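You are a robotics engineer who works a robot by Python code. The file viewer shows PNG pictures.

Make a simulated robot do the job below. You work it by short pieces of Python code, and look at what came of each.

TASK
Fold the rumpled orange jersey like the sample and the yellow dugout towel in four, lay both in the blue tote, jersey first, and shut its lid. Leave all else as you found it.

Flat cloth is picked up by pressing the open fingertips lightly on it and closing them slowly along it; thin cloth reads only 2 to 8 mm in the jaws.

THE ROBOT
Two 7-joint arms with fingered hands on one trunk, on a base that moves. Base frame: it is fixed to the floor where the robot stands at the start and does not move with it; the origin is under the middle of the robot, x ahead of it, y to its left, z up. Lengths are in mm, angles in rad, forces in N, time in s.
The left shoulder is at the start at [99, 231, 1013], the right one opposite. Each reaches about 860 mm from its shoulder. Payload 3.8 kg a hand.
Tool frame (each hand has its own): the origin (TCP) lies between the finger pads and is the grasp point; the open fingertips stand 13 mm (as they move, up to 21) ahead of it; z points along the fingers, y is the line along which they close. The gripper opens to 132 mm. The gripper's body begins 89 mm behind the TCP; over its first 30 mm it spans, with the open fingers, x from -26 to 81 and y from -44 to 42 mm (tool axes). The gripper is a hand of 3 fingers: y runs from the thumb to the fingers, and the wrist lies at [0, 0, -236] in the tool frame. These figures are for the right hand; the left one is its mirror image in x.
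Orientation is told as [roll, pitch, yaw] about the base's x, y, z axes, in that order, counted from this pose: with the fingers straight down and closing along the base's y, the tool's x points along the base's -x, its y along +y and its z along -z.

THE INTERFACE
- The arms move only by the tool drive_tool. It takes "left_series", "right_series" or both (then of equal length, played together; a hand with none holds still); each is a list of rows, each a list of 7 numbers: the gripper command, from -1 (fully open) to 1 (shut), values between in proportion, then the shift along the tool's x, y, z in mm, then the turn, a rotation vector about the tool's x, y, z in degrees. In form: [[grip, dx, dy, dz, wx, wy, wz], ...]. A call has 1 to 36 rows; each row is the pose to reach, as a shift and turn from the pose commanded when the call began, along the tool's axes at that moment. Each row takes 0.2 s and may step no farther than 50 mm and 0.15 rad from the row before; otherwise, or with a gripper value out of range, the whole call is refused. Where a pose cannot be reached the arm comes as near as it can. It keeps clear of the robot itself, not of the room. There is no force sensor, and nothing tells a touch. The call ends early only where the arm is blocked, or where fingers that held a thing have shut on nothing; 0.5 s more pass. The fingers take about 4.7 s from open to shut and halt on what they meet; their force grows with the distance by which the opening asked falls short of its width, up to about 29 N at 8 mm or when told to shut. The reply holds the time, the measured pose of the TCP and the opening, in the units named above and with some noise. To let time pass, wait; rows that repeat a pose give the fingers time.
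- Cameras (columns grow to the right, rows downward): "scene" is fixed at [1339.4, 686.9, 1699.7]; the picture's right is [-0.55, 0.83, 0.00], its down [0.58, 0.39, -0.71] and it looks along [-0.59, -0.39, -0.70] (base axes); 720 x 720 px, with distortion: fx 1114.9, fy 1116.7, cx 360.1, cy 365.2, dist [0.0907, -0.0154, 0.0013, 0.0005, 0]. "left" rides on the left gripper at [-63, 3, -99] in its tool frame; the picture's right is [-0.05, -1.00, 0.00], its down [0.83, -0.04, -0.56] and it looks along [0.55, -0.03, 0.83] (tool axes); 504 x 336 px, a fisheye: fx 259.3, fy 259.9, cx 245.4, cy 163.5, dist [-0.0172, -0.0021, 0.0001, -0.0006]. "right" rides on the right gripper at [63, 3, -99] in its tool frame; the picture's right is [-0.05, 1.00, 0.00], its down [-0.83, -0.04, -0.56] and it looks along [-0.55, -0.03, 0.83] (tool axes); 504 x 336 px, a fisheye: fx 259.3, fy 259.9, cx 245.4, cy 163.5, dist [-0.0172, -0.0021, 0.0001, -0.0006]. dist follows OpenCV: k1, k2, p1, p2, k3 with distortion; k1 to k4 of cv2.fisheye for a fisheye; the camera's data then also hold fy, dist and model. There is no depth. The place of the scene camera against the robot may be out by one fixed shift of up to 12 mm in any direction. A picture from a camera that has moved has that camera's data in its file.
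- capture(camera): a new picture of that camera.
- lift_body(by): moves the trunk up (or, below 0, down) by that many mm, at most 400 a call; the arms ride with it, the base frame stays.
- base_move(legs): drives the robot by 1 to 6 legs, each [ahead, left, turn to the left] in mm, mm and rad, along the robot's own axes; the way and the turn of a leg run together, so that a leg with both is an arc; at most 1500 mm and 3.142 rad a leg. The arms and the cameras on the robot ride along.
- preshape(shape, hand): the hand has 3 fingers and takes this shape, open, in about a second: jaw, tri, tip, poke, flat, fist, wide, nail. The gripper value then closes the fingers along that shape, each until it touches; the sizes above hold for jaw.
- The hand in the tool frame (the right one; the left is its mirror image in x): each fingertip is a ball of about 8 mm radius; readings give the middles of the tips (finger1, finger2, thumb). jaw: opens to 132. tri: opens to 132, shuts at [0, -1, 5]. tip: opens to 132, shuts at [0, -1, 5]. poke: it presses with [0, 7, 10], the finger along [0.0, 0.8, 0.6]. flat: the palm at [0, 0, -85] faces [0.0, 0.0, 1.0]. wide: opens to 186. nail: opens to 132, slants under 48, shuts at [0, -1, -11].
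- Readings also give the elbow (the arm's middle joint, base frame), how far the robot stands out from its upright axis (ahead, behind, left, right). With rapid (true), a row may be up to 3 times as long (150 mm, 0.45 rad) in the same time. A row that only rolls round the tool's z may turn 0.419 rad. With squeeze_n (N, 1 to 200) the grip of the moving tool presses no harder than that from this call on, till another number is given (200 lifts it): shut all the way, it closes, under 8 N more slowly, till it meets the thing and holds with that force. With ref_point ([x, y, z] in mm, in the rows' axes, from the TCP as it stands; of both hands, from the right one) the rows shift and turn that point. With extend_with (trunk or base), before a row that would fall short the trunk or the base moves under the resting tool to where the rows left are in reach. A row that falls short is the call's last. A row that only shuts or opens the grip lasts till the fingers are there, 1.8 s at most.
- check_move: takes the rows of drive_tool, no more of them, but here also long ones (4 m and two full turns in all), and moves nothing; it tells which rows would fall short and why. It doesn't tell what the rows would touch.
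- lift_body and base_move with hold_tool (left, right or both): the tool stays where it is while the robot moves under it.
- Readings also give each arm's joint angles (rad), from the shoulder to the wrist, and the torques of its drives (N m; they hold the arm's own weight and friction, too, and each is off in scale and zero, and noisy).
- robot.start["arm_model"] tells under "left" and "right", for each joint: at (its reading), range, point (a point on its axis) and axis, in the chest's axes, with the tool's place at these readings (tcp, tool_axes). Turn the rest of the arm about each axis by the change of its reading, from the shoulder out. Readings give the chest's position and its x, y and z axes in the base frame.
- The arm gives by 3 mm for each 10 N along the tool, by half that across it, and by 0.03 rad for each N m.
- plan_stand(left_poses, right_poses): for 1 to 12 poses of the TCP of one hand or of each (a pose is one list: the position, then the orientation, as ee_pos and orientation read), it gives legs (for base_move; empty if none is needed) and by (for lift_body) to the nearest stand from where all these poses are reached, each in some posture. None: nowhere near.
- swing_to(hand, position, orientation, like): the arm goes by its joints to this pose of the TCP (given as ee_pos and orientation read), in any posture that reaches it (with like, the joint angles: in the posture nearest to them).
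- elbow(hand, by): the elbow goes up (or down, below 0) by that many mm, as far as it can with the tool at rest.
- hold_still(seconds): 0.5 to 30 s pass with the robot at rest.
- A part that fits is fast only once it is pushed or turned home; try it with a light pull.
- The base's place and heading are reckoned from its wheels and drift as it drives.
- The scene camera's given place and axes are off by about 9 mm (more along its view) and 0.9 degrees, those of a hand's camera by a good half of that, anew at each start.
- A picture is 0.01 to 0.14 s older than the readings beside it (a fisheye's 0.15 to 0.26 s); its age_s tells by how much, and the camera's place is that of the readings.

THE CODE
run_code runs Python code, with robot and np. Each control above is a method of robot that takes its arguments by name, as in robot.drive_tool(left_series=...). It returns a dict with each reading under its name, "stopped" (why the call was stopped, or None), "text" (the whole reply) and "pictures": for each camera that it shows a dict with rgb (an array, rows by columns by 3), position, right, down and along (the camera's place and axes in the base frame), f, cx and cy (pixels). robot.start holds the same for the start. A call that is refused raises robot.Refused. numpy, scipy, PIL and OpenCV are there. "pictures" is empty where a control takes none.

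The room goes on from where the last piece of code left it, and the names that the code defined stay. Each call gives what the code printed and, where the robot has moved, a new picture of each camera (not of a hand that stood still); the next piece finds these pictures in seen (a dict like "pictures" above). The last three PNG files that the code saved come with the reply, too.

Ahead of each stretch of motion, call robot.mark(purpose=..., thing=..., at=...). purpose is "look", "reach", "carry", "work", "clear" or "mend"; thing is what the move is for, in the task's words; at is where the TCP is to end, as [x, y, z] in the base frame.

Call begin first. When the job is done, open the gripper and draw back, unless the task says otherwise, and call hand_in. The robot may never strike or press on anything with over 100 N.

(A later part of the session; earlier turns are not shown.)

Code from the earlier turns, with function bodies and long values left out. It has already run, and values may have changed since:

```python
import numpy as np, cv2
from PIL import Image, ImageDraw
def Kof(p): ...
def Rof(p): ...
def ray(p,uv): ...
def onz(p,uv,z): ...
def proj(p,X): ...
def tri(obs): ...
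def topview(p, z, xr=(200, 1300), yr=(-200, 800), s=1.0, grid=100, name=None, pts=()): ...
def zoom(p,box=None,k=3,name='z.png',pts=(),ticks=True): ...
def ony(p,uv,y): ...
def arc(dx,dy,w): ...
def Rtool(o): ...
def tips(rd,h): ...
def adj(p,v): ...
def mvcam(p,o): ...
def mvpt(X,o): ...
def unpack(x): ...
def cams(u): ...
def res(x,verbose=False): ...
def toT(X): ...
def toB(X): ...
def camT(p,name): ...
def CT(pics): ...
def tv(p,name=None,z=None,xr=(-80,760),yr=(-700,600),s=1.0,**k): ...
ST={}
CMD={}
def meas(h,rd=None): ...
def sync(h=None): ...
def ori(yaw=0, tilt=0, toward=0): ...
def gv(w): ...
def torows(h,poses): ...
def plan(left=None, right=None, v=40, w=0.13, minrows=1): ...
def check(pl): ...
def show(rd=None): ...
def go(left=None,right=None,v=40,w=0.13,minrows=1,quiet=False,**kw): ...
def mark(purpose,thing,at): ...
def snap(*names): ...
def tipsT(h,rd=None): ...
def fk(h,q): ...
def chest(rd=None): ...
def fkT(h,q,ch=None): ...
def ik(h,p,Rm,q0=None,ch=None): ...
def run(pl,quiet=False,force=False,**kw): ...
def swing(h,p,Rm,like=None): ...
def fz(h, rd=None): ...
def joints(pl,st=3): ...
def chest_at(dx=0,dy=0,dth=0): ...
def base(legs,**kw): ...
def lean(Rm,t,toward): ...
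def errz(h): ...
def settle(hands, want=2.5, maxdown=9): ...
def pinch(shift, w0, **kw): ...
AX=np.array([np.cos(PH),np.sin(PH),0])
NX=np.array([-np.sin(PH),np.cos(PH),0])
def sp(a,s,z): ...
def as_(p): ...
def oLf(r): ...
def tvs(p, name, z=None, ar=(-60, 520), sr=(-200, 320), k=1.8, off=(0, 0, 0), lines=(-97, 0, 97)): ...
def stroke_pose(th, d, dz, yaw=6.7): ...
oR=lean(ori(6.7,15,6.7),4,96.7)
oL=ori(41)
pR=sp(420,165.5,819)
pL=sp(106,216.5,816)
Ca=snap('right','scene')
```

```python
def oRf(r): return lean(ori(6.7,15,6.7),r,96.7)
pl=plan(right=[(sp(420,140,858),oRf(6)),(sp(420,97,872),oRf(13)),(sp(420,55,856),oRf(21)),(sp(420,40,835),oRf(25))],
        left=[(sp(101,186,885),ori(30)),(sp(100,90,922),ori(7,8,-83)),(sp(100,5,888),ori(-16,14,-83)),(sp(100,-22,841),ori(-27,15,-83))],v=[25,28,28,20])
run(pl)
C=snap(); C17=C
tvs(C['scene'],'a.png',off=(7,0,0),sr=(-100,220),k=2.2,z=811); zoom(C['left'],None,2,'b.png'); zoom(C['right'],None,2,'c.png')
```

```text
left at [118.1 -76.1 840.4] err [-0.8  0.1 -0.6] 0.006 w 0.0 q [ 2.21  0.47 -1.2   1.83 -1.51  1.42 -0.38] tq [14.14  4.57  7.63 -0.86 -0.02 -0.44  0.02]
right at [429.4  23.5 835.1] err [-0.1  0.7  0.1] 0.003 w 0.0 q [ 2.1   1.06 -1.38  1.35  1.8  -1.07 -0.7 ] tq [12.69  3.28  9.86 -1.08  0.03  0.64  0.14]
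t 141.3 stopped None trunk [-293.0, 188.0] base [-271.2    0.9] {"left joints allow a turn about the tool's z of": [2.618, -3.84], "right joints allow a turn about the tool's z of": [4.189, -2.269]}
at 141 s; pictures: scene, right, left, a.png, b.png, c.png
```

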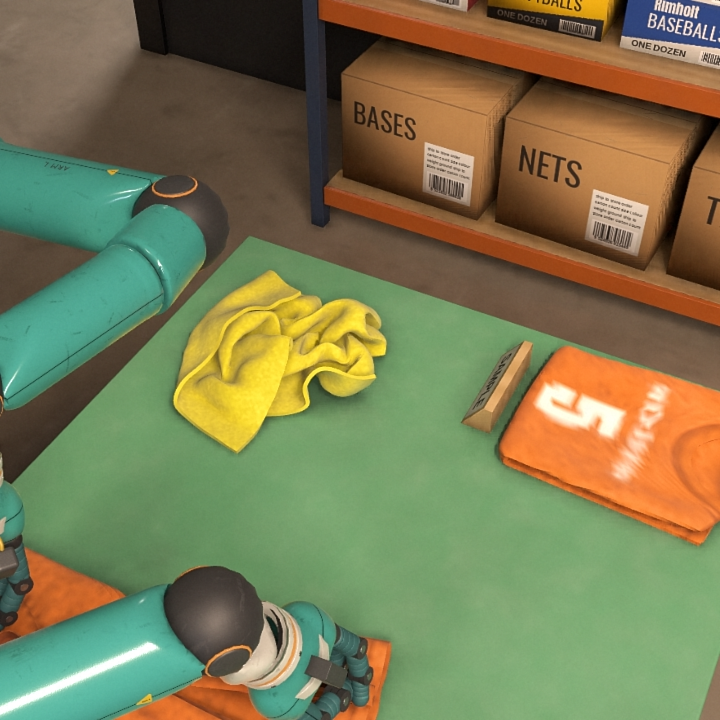

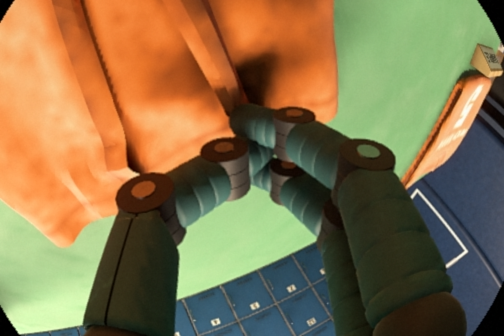

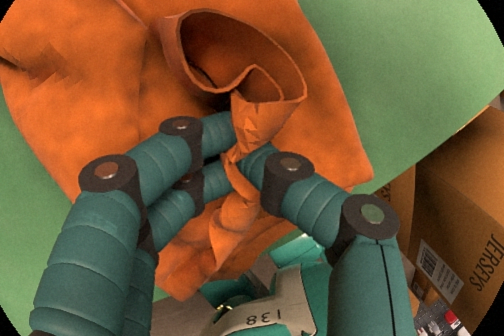

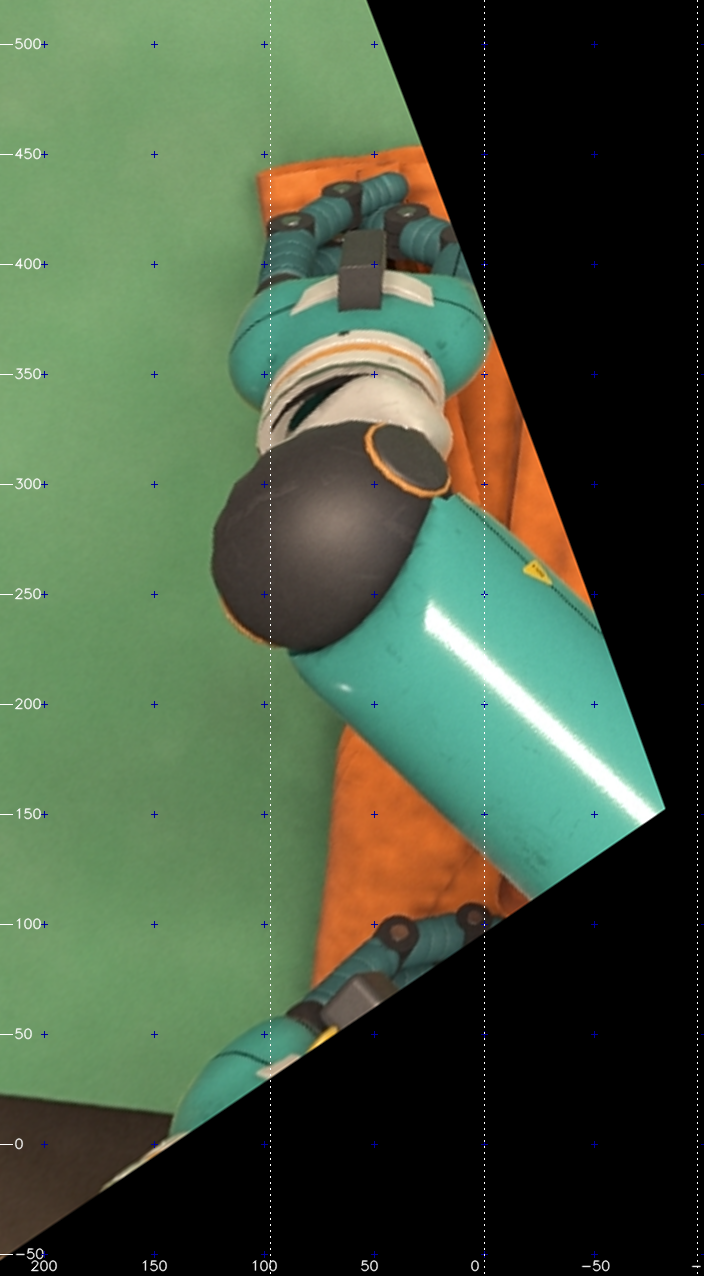

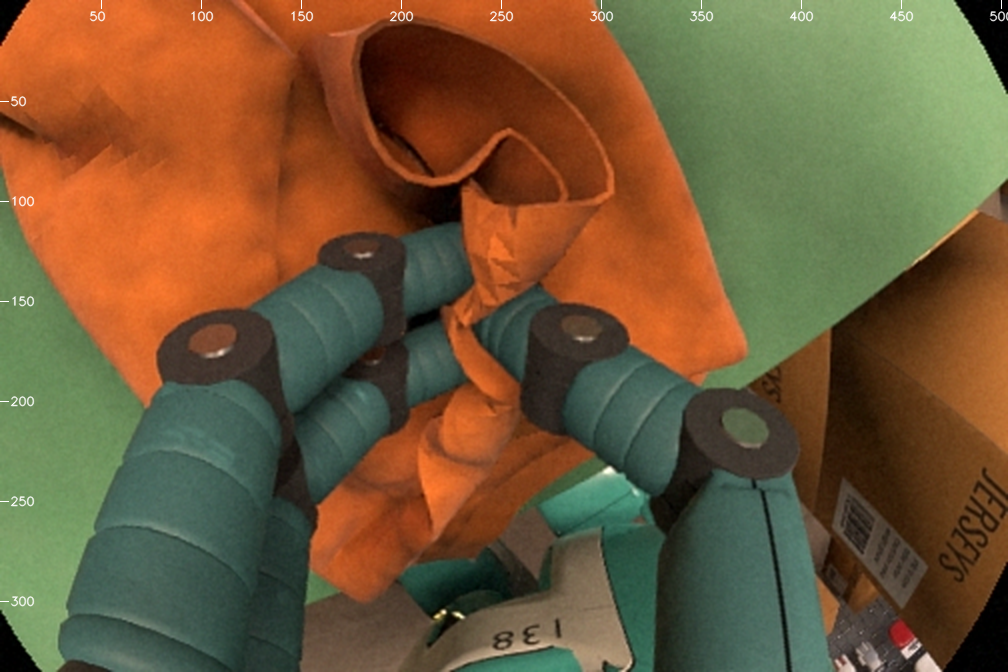

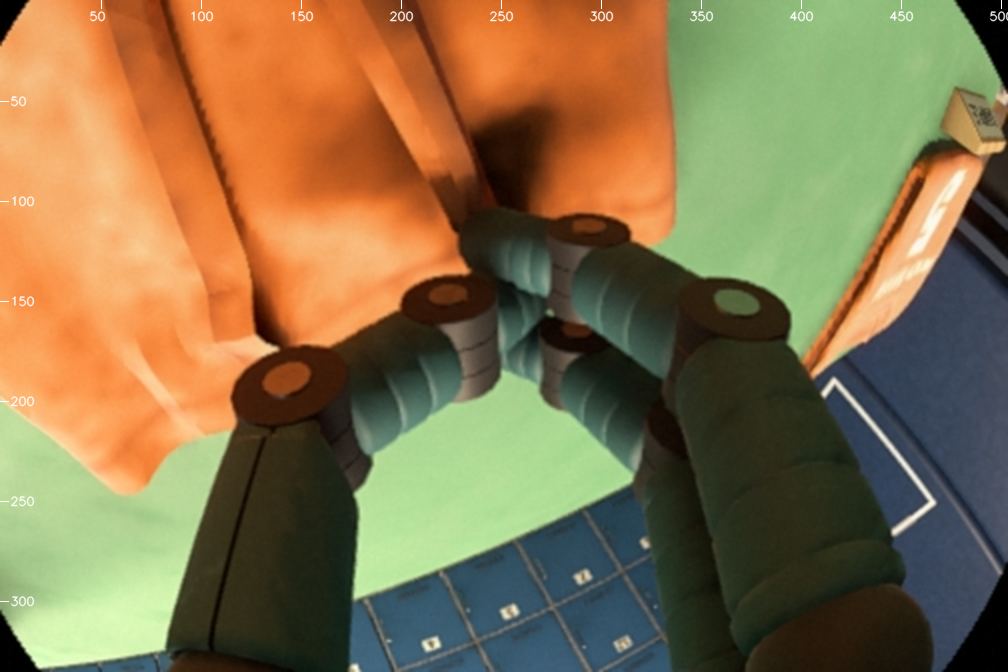

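```python
print('Lcam left fold',[as_(x) for x in onz(C['left'],[(1,70),(12,110),(40,160),(70,198)],812)])
print('Lcam right fold',[as_(x) for x in onz(C['left'],[(296,3),(325,55),(350,110),(372,175)],812)])
print('Rcam left fold',[as_(x) for x in onz(C['right'],[(332,2),(336,60),(337,108)],812)],'right',[as_(x) for x in onz(C['right'],[(63,245),(3,203)],812)])
tvs(C['left'],'a.png',ar=(-30,260),sr=(-140,140),k=3,z=814); tvs(C['right'],'b.png',ar=(280,500),sr=(-140,140),k=3,z=813)
```

```text
Lcam left fold [(211.2, 59.1), (188.2, 68.0), (154.2, 74.0), (124.6, 76.5)]
Lcam right fold [(140.5, -89.5), (108.0, -90.9), (70.3, -92.2), (13.6, -92.7)]
Rcam left fold [(368.5, 99.4), (403.1, 106.6), (439.7, 114.5)] right [(464.0, -83.3), (412.5, -90.7)]
at 141 s; pictures: a.png, b.png
```

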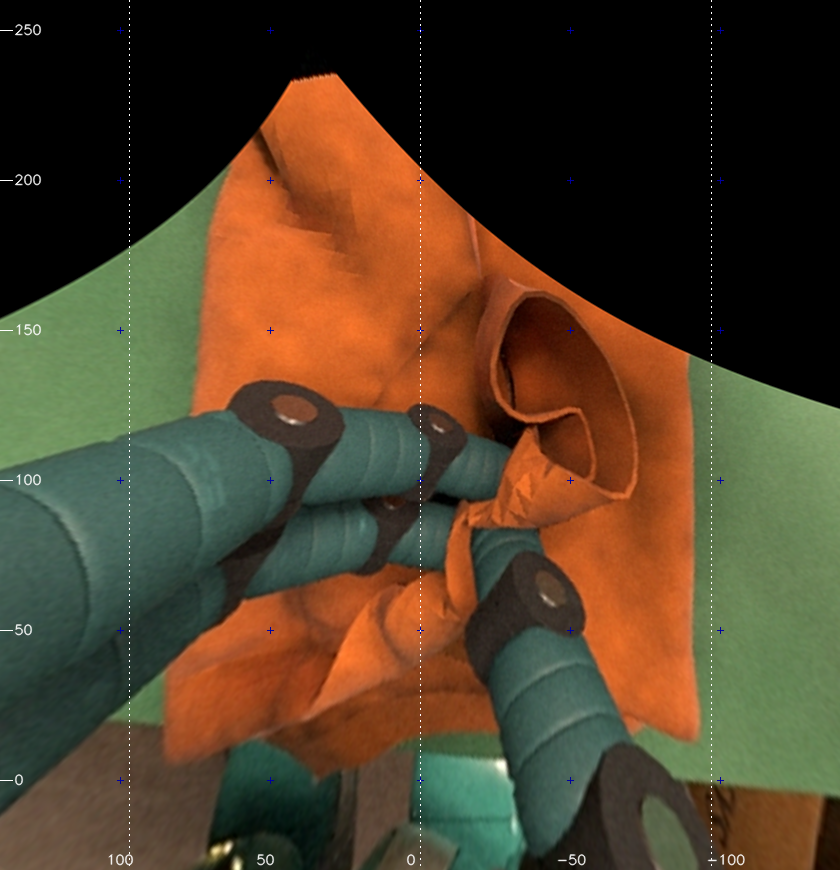

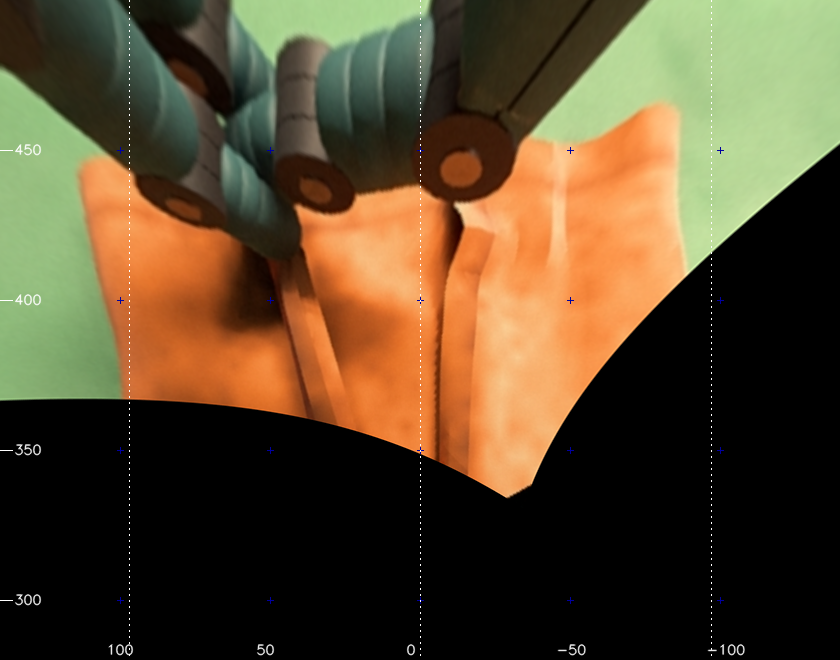

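```python
mark('mend','orange jersey: lay the left fold farther out',sp(115,0,838))
pl=plan(right=[(sp(420,90,868),oRf(14)),(sp(420,138,858),oRf(8)),(sp(420,97,870),oRf(13)),(sp(420,50,855),oRf(21)),(sp(420,30,834),oRf(25))],
        left=[(sp(112,80,915),ori(5,8,-83)),(sp(113,178,885),ori(28)),(sp(114,100,916),ori(7,8,-83)),(sp(115,25,882),ori(-12,12,-83)),(sp(115,0,838),ori(-20,12,-83))],v=[28,28,28,28,20])
run(pl)
C=snap(); C18=C
tvs(C['scene'],'a.png',off=(7,0,0),sr=(-100,220),k=2,z=811); tvs(C['left'],'b.png',ar=(-30,260),sr=(-140,140),k=3,z=814); tvs(C['right'],'c.png',ar=(280,500),sr=(-140,140),k=3,z=813)
```

```text
left at [131.1 -52.5 837.6] err [-0.1  0.1 -0.4] 0.004 w 0.0 q [ 2.2   0.51 -1.21  1.81 -1.48  1.46 -0.32] tq [14.79  4.57  7.74 -1.35 -0.03 -0.36  0.01]
right at [431.   13.6 834.5] err [0.4 0.8 0.5] 0.002 w 0.0 q [ 2.1   1.09 -1.39  1.36  1.81 -1.06 -0.72] tq [12.1   3.46  9.75 -0.57  0.    0.71  0.09]
t 145.2 stopped None trunk [-293.0, 188.0] base [-271.2    1. ] {"left joints allow a turn about the tool's z of": [2.618, -3.316], "right joints allow a turn about the tool's z of": [3.84, -2.269]}
at 145 s; pictures: scene, right, left, a.png, b.png, c.png
```

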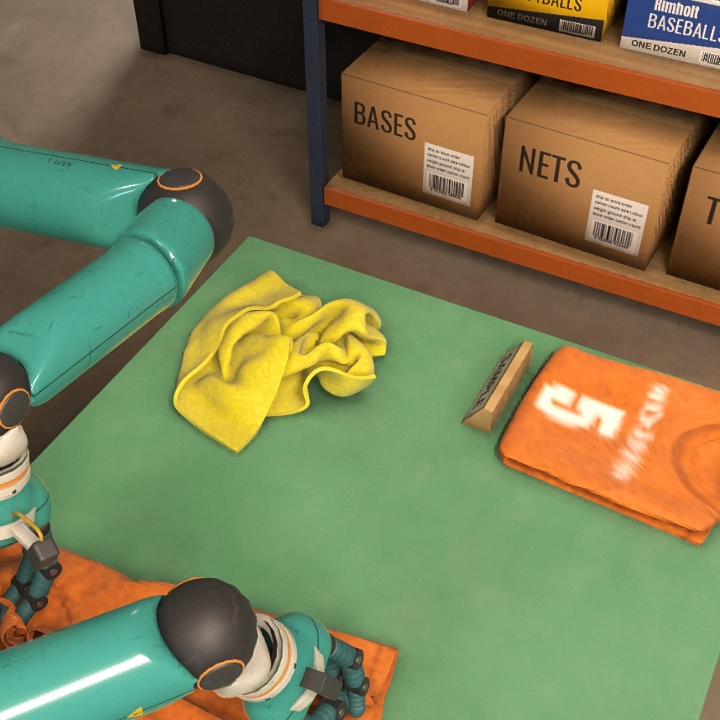

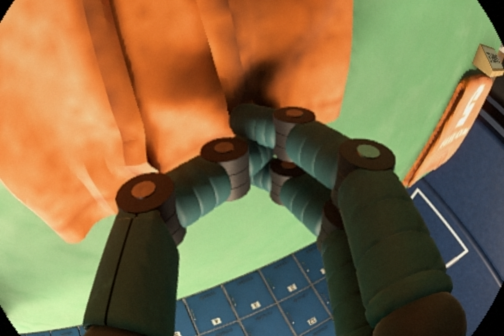

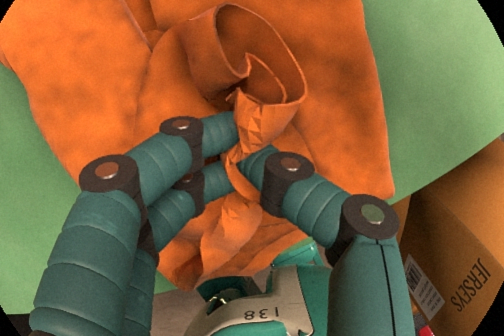

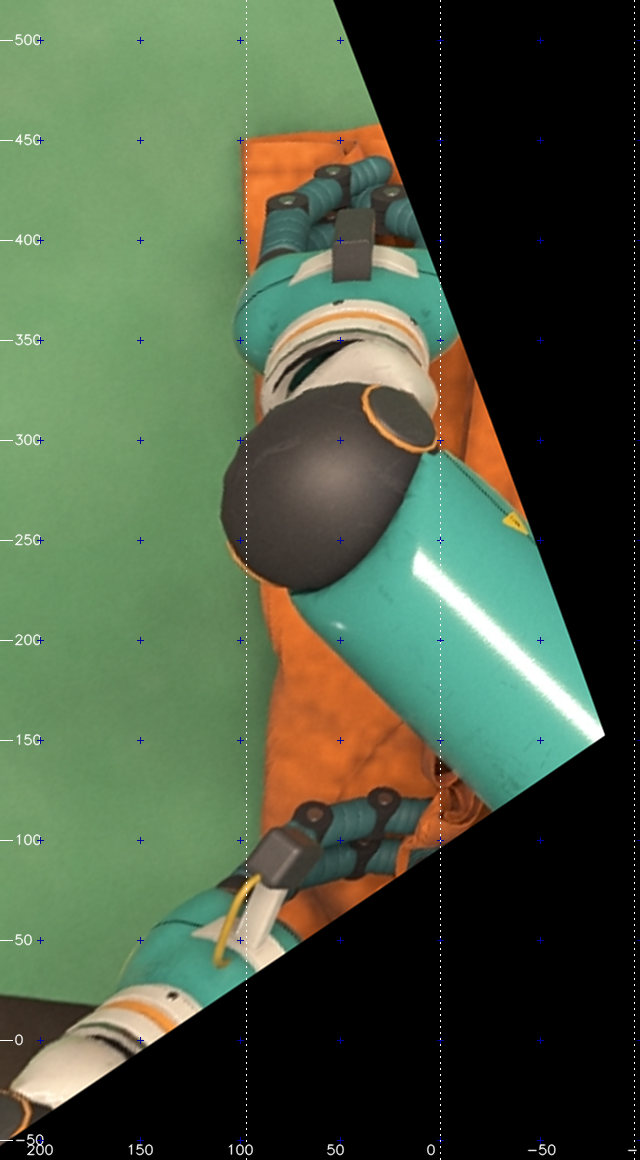

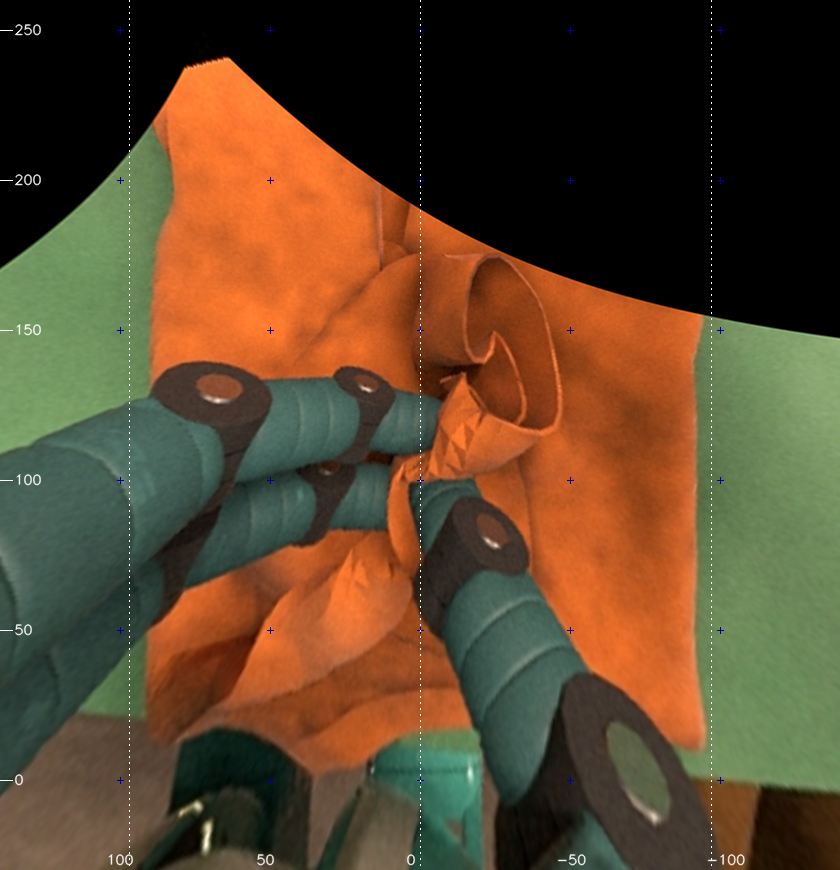

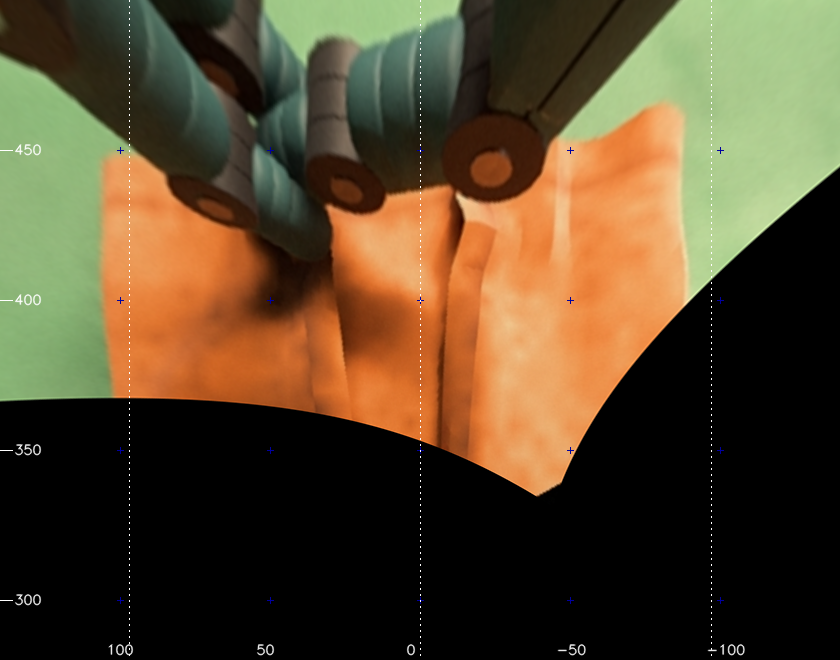

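```python
mark('clear','left flap of the orange jersey',sp(120,10,900))
go(left=[(None,None,gv(26))],right=[(None,None,gv(24))],quiet=True)
go(left=[(sp(115,-4,865),None),(sp(120,5,905),ori(6.7))],right=[(sp(420,14,858),None),(sp(330,-130,1000),ori(60),gv(34))],v=[20,40],w=0.14)
C=snap(); C19=C
tvs(C['scene'],'a.png',off=(7,0,0),sr=(-100,220),k=2,z=813); tvs(C['left'],'b.png',ar=(-30,260),sr=(-140,140),k=3,z=816); tvs(C['right'],'c.png',ar=(-30,500),sr=(-160,160),k=2,z=813)
```

```text
left at [135.7 -46.9 905.3] err [0.1 0.2 0.3] 0.002 w 27.1 q [ 2.44  0.42 -1.23  1.58 -1.28  1.68  0.07] tq [14.98  5.22  7.13 -2.35  0.1   0.04  0.05]
right at [ 359.6 -156.7 1000.5] err [-0.4 -0.1  0.5] 0.003 w 34.0 q [ 2.45  1.23 -1.4   1.24  1.86 -1.91 -1.82] tq [11.13 -0.05  7.95 -1.18 -0.03  0.03  0.08]
t 149.4 stopped None trunk [-293.0, 188.0] base [-271.2    0.9] {"left joints allow a turn about the tool's z of": [2.967, -3.142], "right joints allow a turn about the tool's z of": [4.887, -1.222]}
at 149 s; pictures: scene, right, left, a.png, b.png, c.png
```

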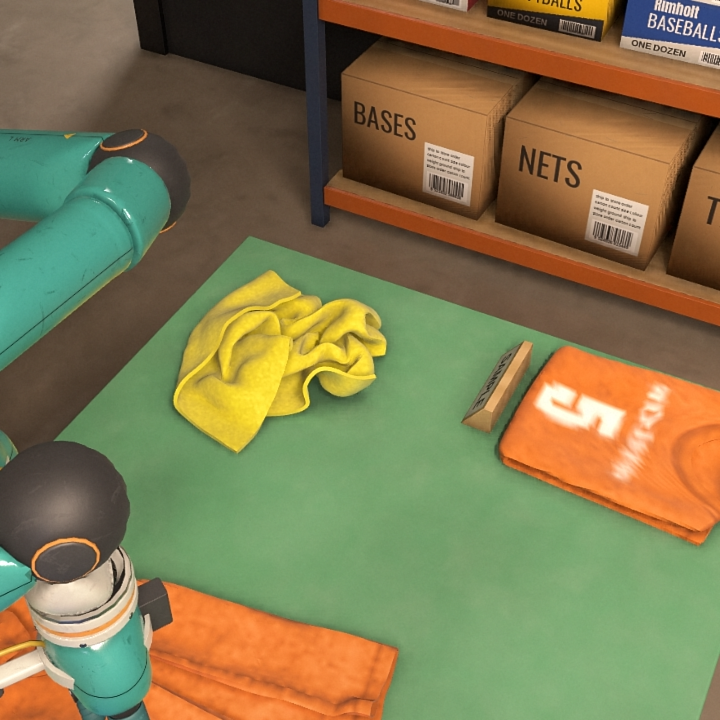

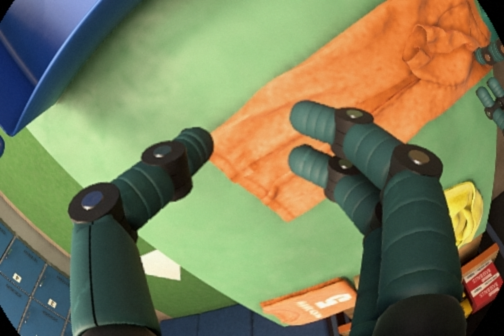

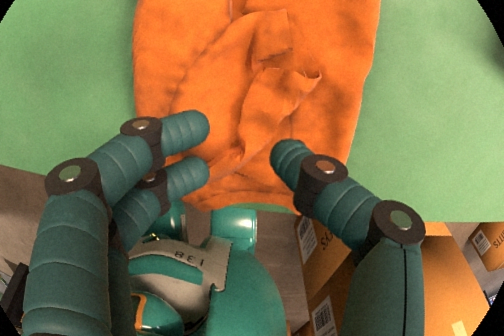

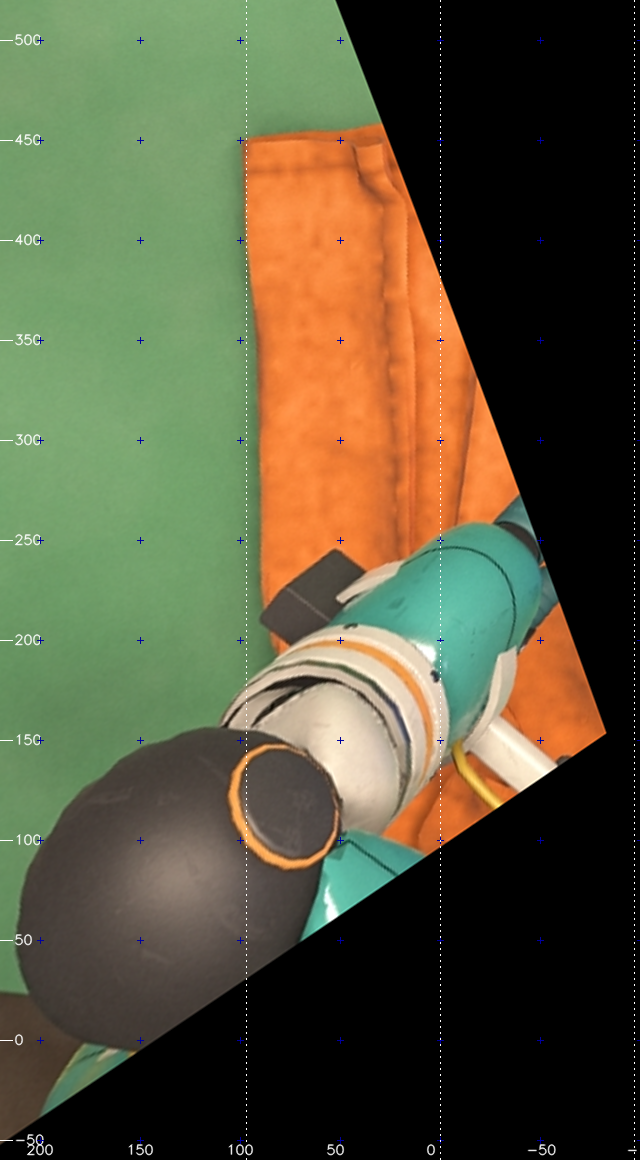

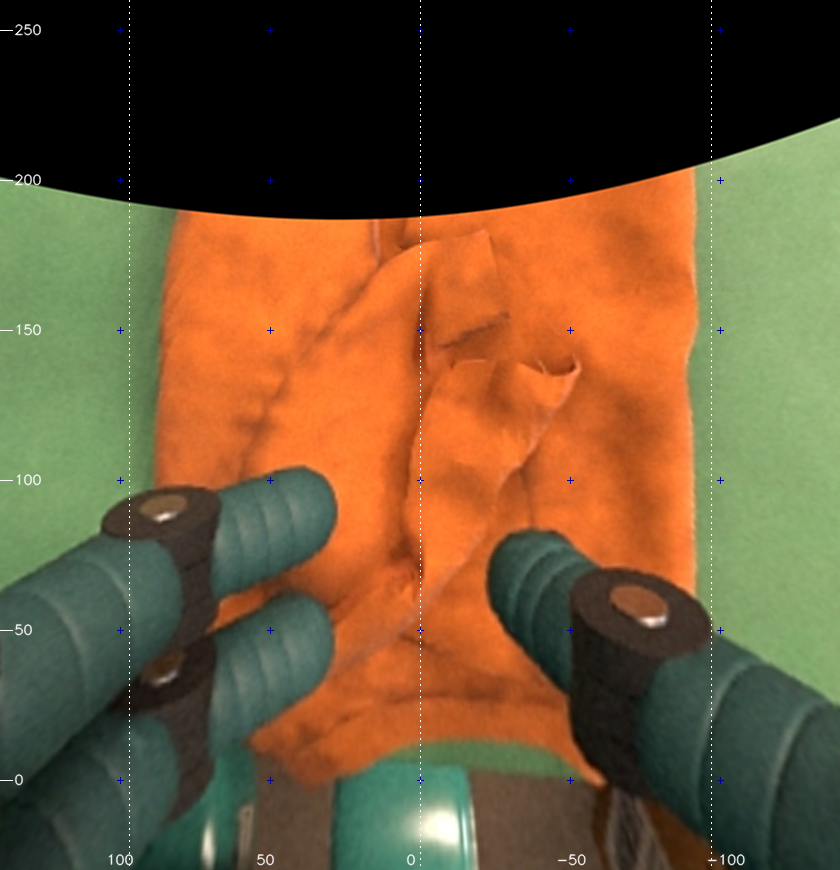

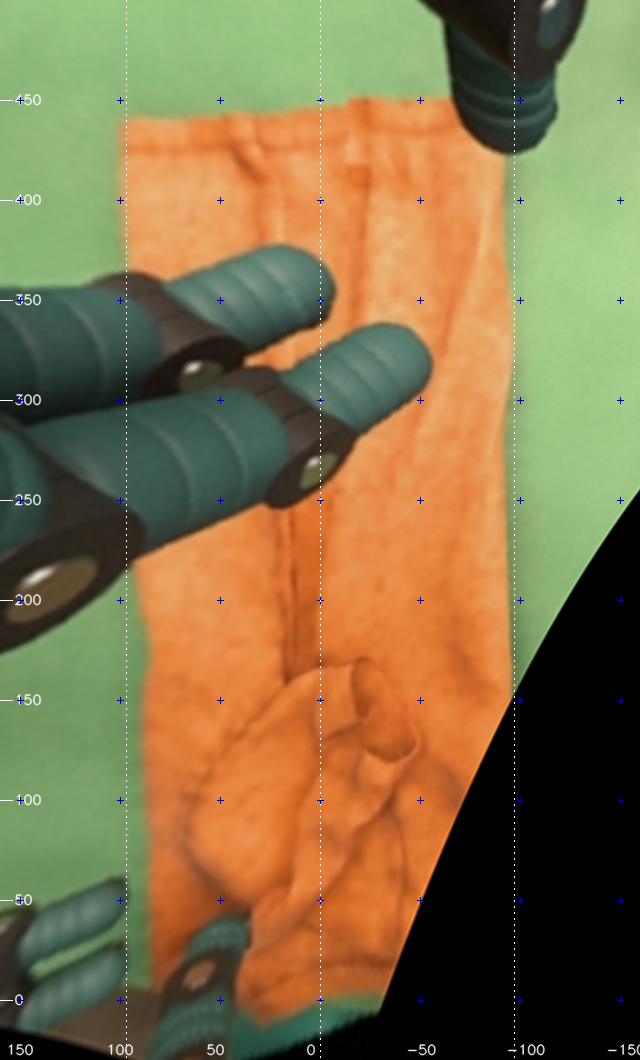

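```python
mark('reach','shoulders of the orange jersey',sp(25,70,880))
base([[0,0,-0.30]])
oL=ori(96.7,9,-83.3); oR=ori(96.7,9,96.7)
go(left=[(sp(28,72,885),oL,gv(36))],right=[(sp(150,-170,960),ori(80),gv(36))],w=0.145,quiet=True) if False else None
go(left=[(sp(70,10,900),ori(50),gv(36)),(sp(28,72,885),oL)],right=[(sp(140,-170,960),ori(75),gv(36)),(sp(28,-72,885),oR)],w=0.145)
C=snap(); C20=C
tvs(C['left'],'a.png',ar=(-60,200),sr=(-140,160),k=3.2,z=812); tvs(C['right'],'b.png',ar=(-60,200),sr=(-160,140),k=3.2,z=812); tvs(C['scene'],'c.png',off=(7,0,0),sr=(-100,220),k=2,z=813)
```

```text
left at [ 102.2 -167.5  905.2] err [0. 0. 0.] 0.0 w 27.1 q [ 2.44  0.42 -1.23  1.58 -1.28  1.68  0.07] tq [15.06  6.33  7.25 -1.81 -0.03 -0.02  0.07]
right at [ 282.8 -339.1 1000.2] err [0. 0. 0.] 0.0 w 34.0 q [ 2.45  1.23 -1.4   1.24  1.86 -1.91 -1.82] tq [10.61 -1.12  8.13 -1.32  0.03  0.09  0.07]
t 150.6 stopped None trunk [-293.0, 189.0] base [-268.     0.3] {}
heading T -0.113
left at [ 35.7   9.1 885.2] err [-0.7  0.3  0.2] 0.005 w 36.3 q [ 2.48  1.07 -1.31  2.44 -1.18  1.32  2.14] tq [10.52  1.77  5.41 -3.4   0.1  -0.04 -0.03]
right at [  52.7 -134.2  885.2] err [-0.6  0.1  0.2] 0.004 w 35.6 q [ 2.31  1.29 -1.22  2.39  2.03 -1.42 -1.73] tq [ 7.61  1.32  7.79 -2.28  0.04  0.24  0.02]
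t 153.9 stopped None trunk [-293.0, 189.0] base [-268.     0.3] {"left joints allow a turn about the tool's z of": [5.236, -1.047], "right joints allow a turn about the tool's z of": [4.887, -1.396]}
at 154 s; pictures: scene, right, left, a.png, b.png, c.png
```

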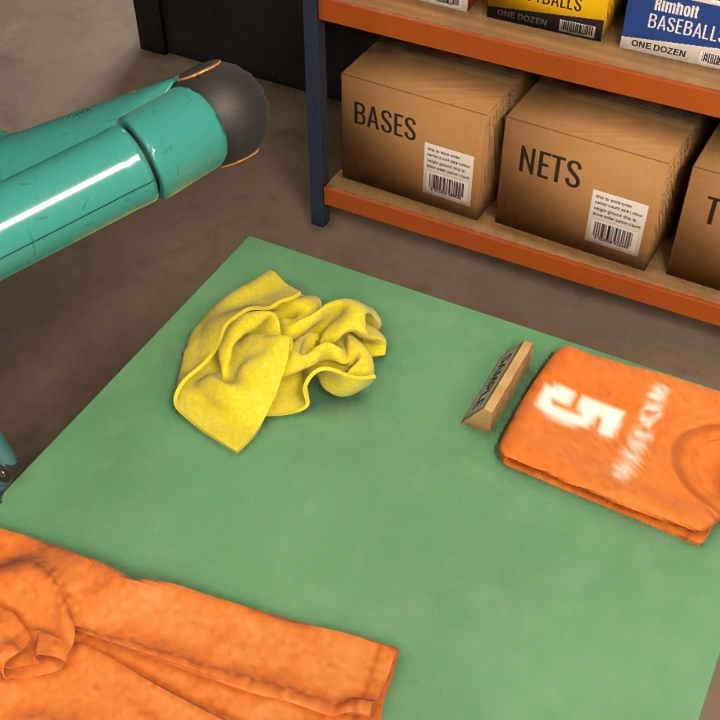

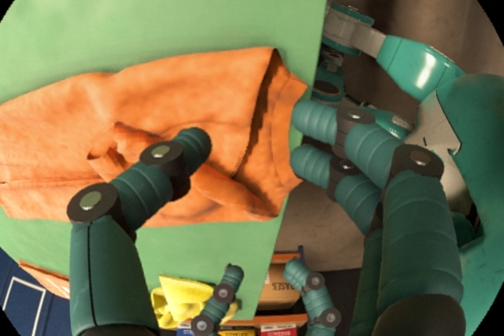

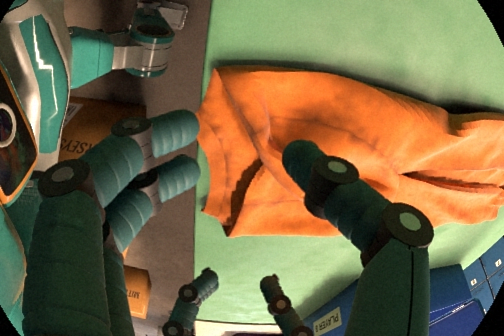

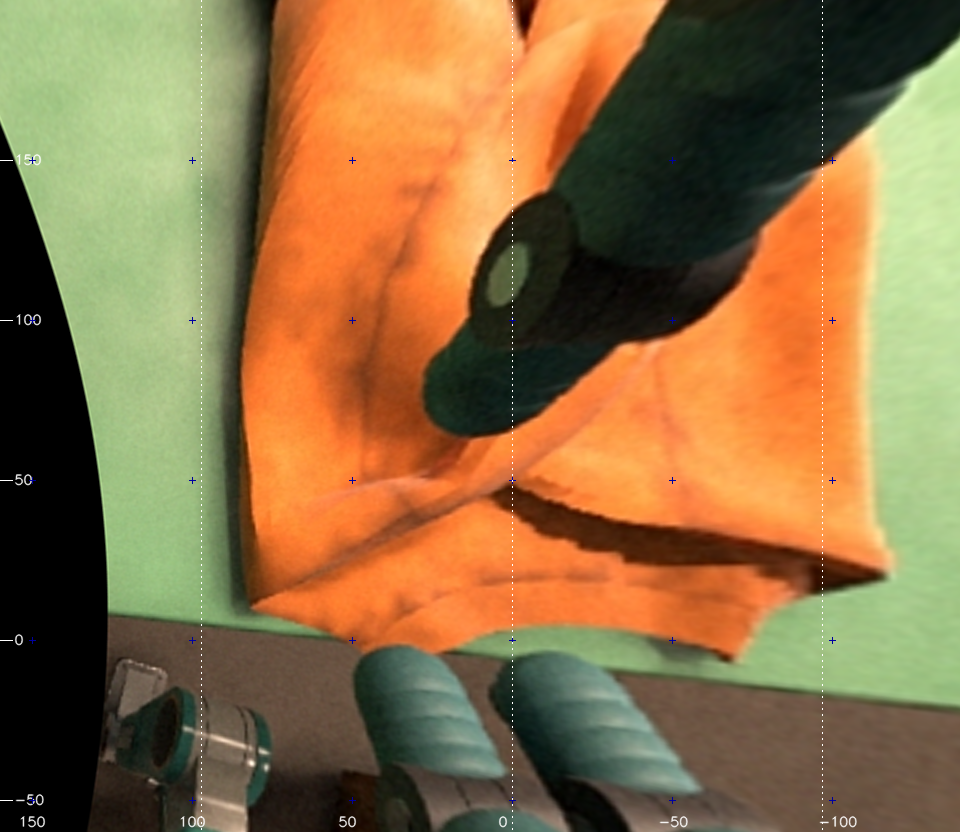

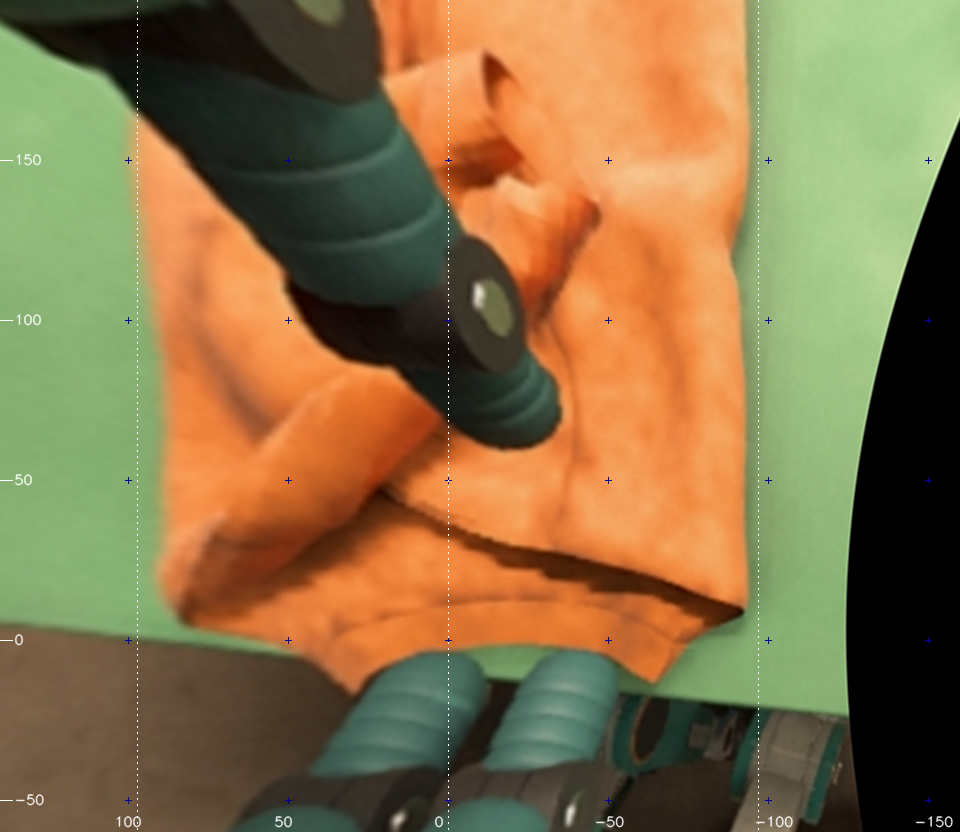

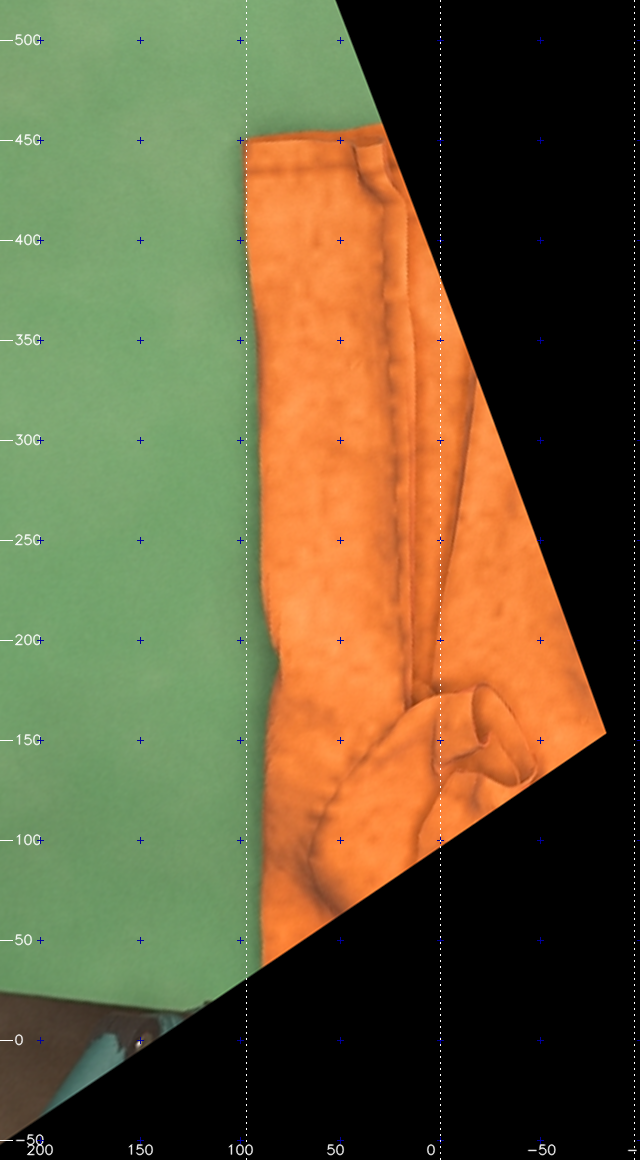

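```python
oL=lean(ori(96.7,8,-83.3),2,6.7); oR=lean(ori(96.7,8,96.7),2,6.7)
go(left=[(sp(17,62,850),oL,gv(52)),(sp(17,62,819),)],right=[(sp(15,-73,850),oR,gv(52)),(sp(15,-73,819),)],v=[15,12],quiet=True)
settle(['left','right'],want=2,maxdown=4)
Ca=snap('left','right')
pinch({'left':22*AX,'right':22*AX},48)
Cb=snap('left','right')
Image.fromarray(np.vstack([np.hstack([zoom(c[h],(80,40,420,260),2.2,None) for h in('left','right')]) for c in(Ca,Cb)])).save('a.png')
```

```text
give {'left': -0.6, 'right': 0.1} z {'left': np.float64(819.0), 'right': np.float64(819.0)}
give {'left': 0.8, 'right': 2.1} z {'left': np.float64(816.0), 'right': np.float64(816.1)}
give {'left': 1.8, 'right': 2.3} z {'left': np.float64(815.0), 'right': np.float64(816.1)}
left at [ 47.7  -0.3 817.2] err [-0.8 -0.4  2.2] 0.007 w 16.2 q [ 2.39  0.98 -1.46  2.46 -1.44  1.25  2.22] tq [ 9.95  2.9   4.16 -1.97 -0.02  0.44  0.02]
right at [  60.9 -134.   819.2] err [-1.3  0.2  3.1] 0.002 w 0.7 q [ 1.75  1.07 -0.79  2.44  1.71 -1.71 -1.62] tq [ 7.45  3.25  5.01 -0.91 -0.46 -0.05  0.08]
t 160.0 stopped None trunk [-293.0, 189.0] base [-268.     0.3] {"left joints allow a turn about the tool's z of": [5.236, -0.698], "right joints allow a turn about the tool's z of": [4.538, -1.396]}
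left [[-11.6, 39.5, 5.4], [12.0, 6.2, 6.0], [-0.2, -8.3, 3.2]]
right [[11.8, 11.6, 6.5], [-13.0, 5.5, 6.0], [-0.9, -13.5, 4.8]]
at 160 s; pictures: scene, right, left, a.png
```

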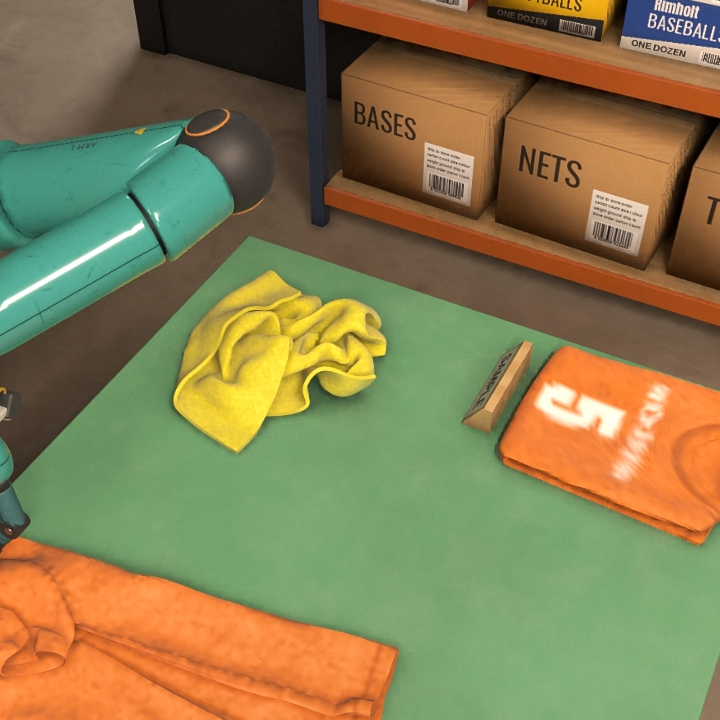

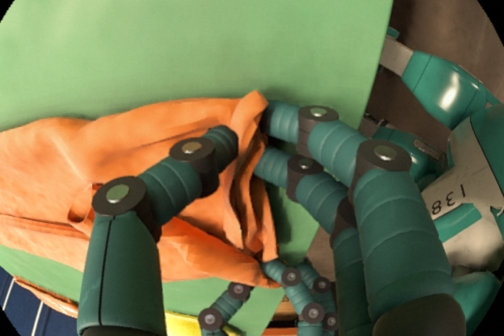

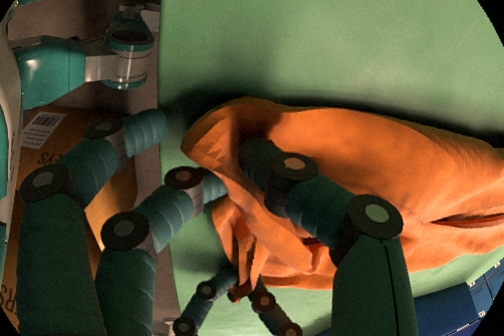

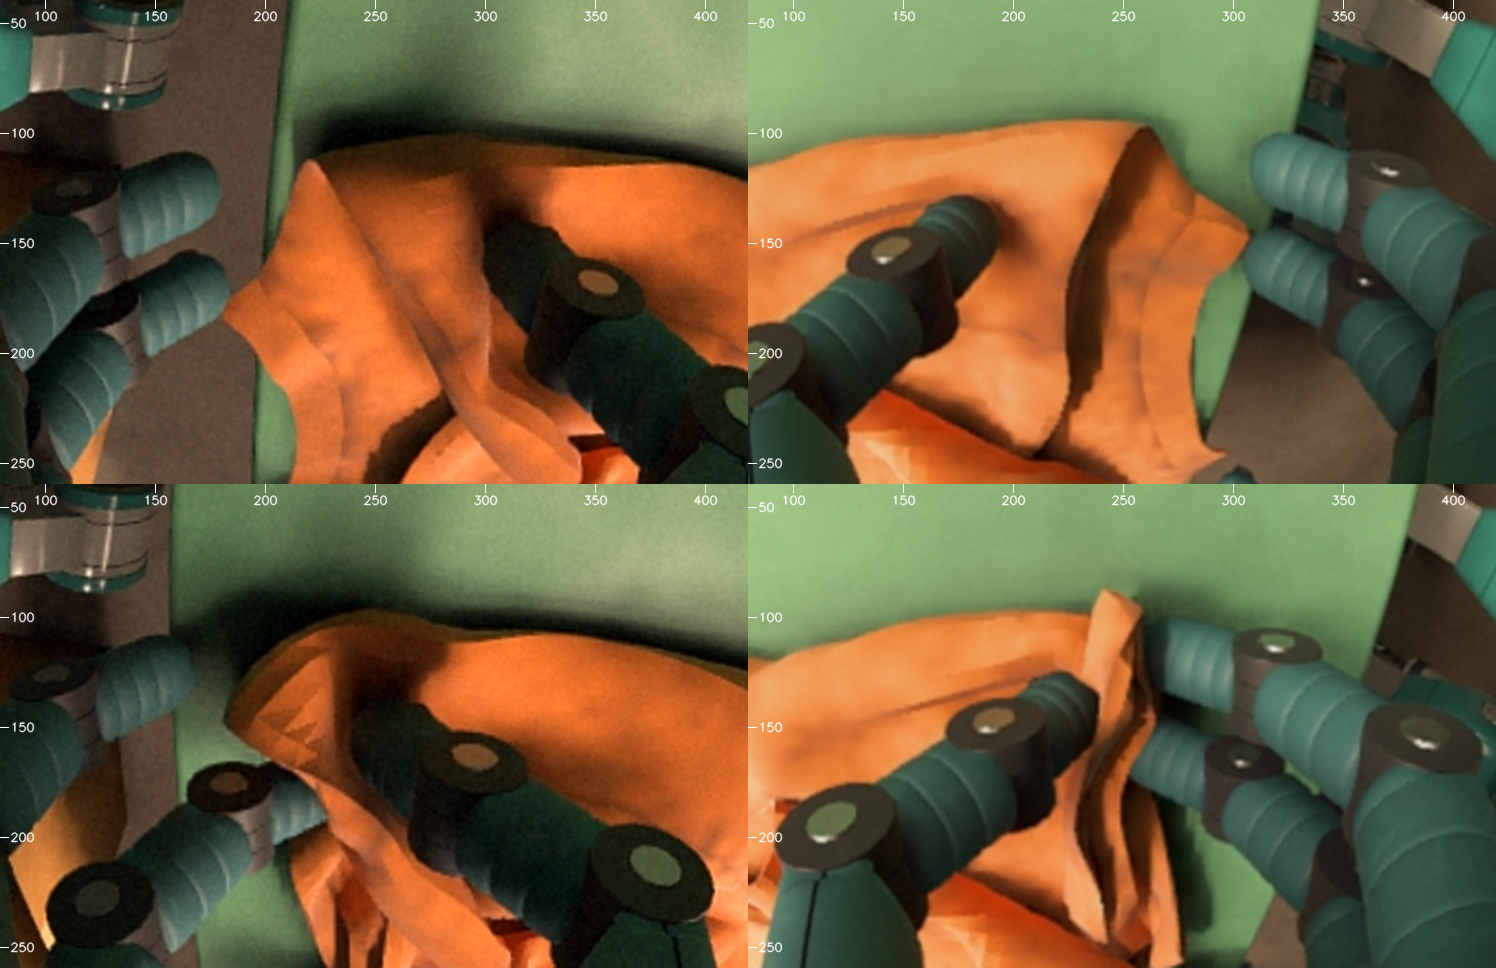

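```python
mark('work','orange jersey: fold it in half, shoulders onto the hem',sp(420,62,845))
go(left=[(sp(41,62,832),None,1.0)],right=[(sp(39,-73,832),None,1.0)],v=8)
go(left=[(None,None,1.0)],quiet=True)
print(ST['r']['left_fingertips'],ST['r']['right_fingertips'])
Cb=snap('left','right')
Image.fromarray(np.hstack([zoom(Cb[h],(80,40,420,260),2.4,None) for h in('left','right')])).save('a.png')
```

```text
left at [ 49.6   0.7 831.7] err [-0.9  0.3 -0.3] 0.004 w 4.0 q [ 2.41  1.   -1.43  2.45 -1.38  1.27  2.19] tq [12.29  3.51  6.12 -2.35  0.07 -0.02  0.  ]
right at [  64.  -133.6  832.3] err [-0.3  0.3  0.3] 0.002 w 0.0 q [ 1.78  1.07 -0.77  2.42  1.75 -1.73 -1.62] tq [ 8.82  4.2   7.79 -0.46  0.01  0.15  0.09]
t 161.9 stopped None trunk [-293.0, 189.0] base [-268.     0.3] {"left joints allow a turn about the tool's z of": [5.236, -0.873], "right joints allow a turn about the tool's z of": [4.712, -1.396]}
[[-12.5, 17.3, 2.2], [11.7, 10.5, 7.4], [-0.7, 0.9, 1.6]] [[12.8, 4.3, 5.2], [-12.3, 3.9, 4.8], [-0.1, -10.5, 3.8]]
at 163 s; pictures: scene, right, left, a.png
```

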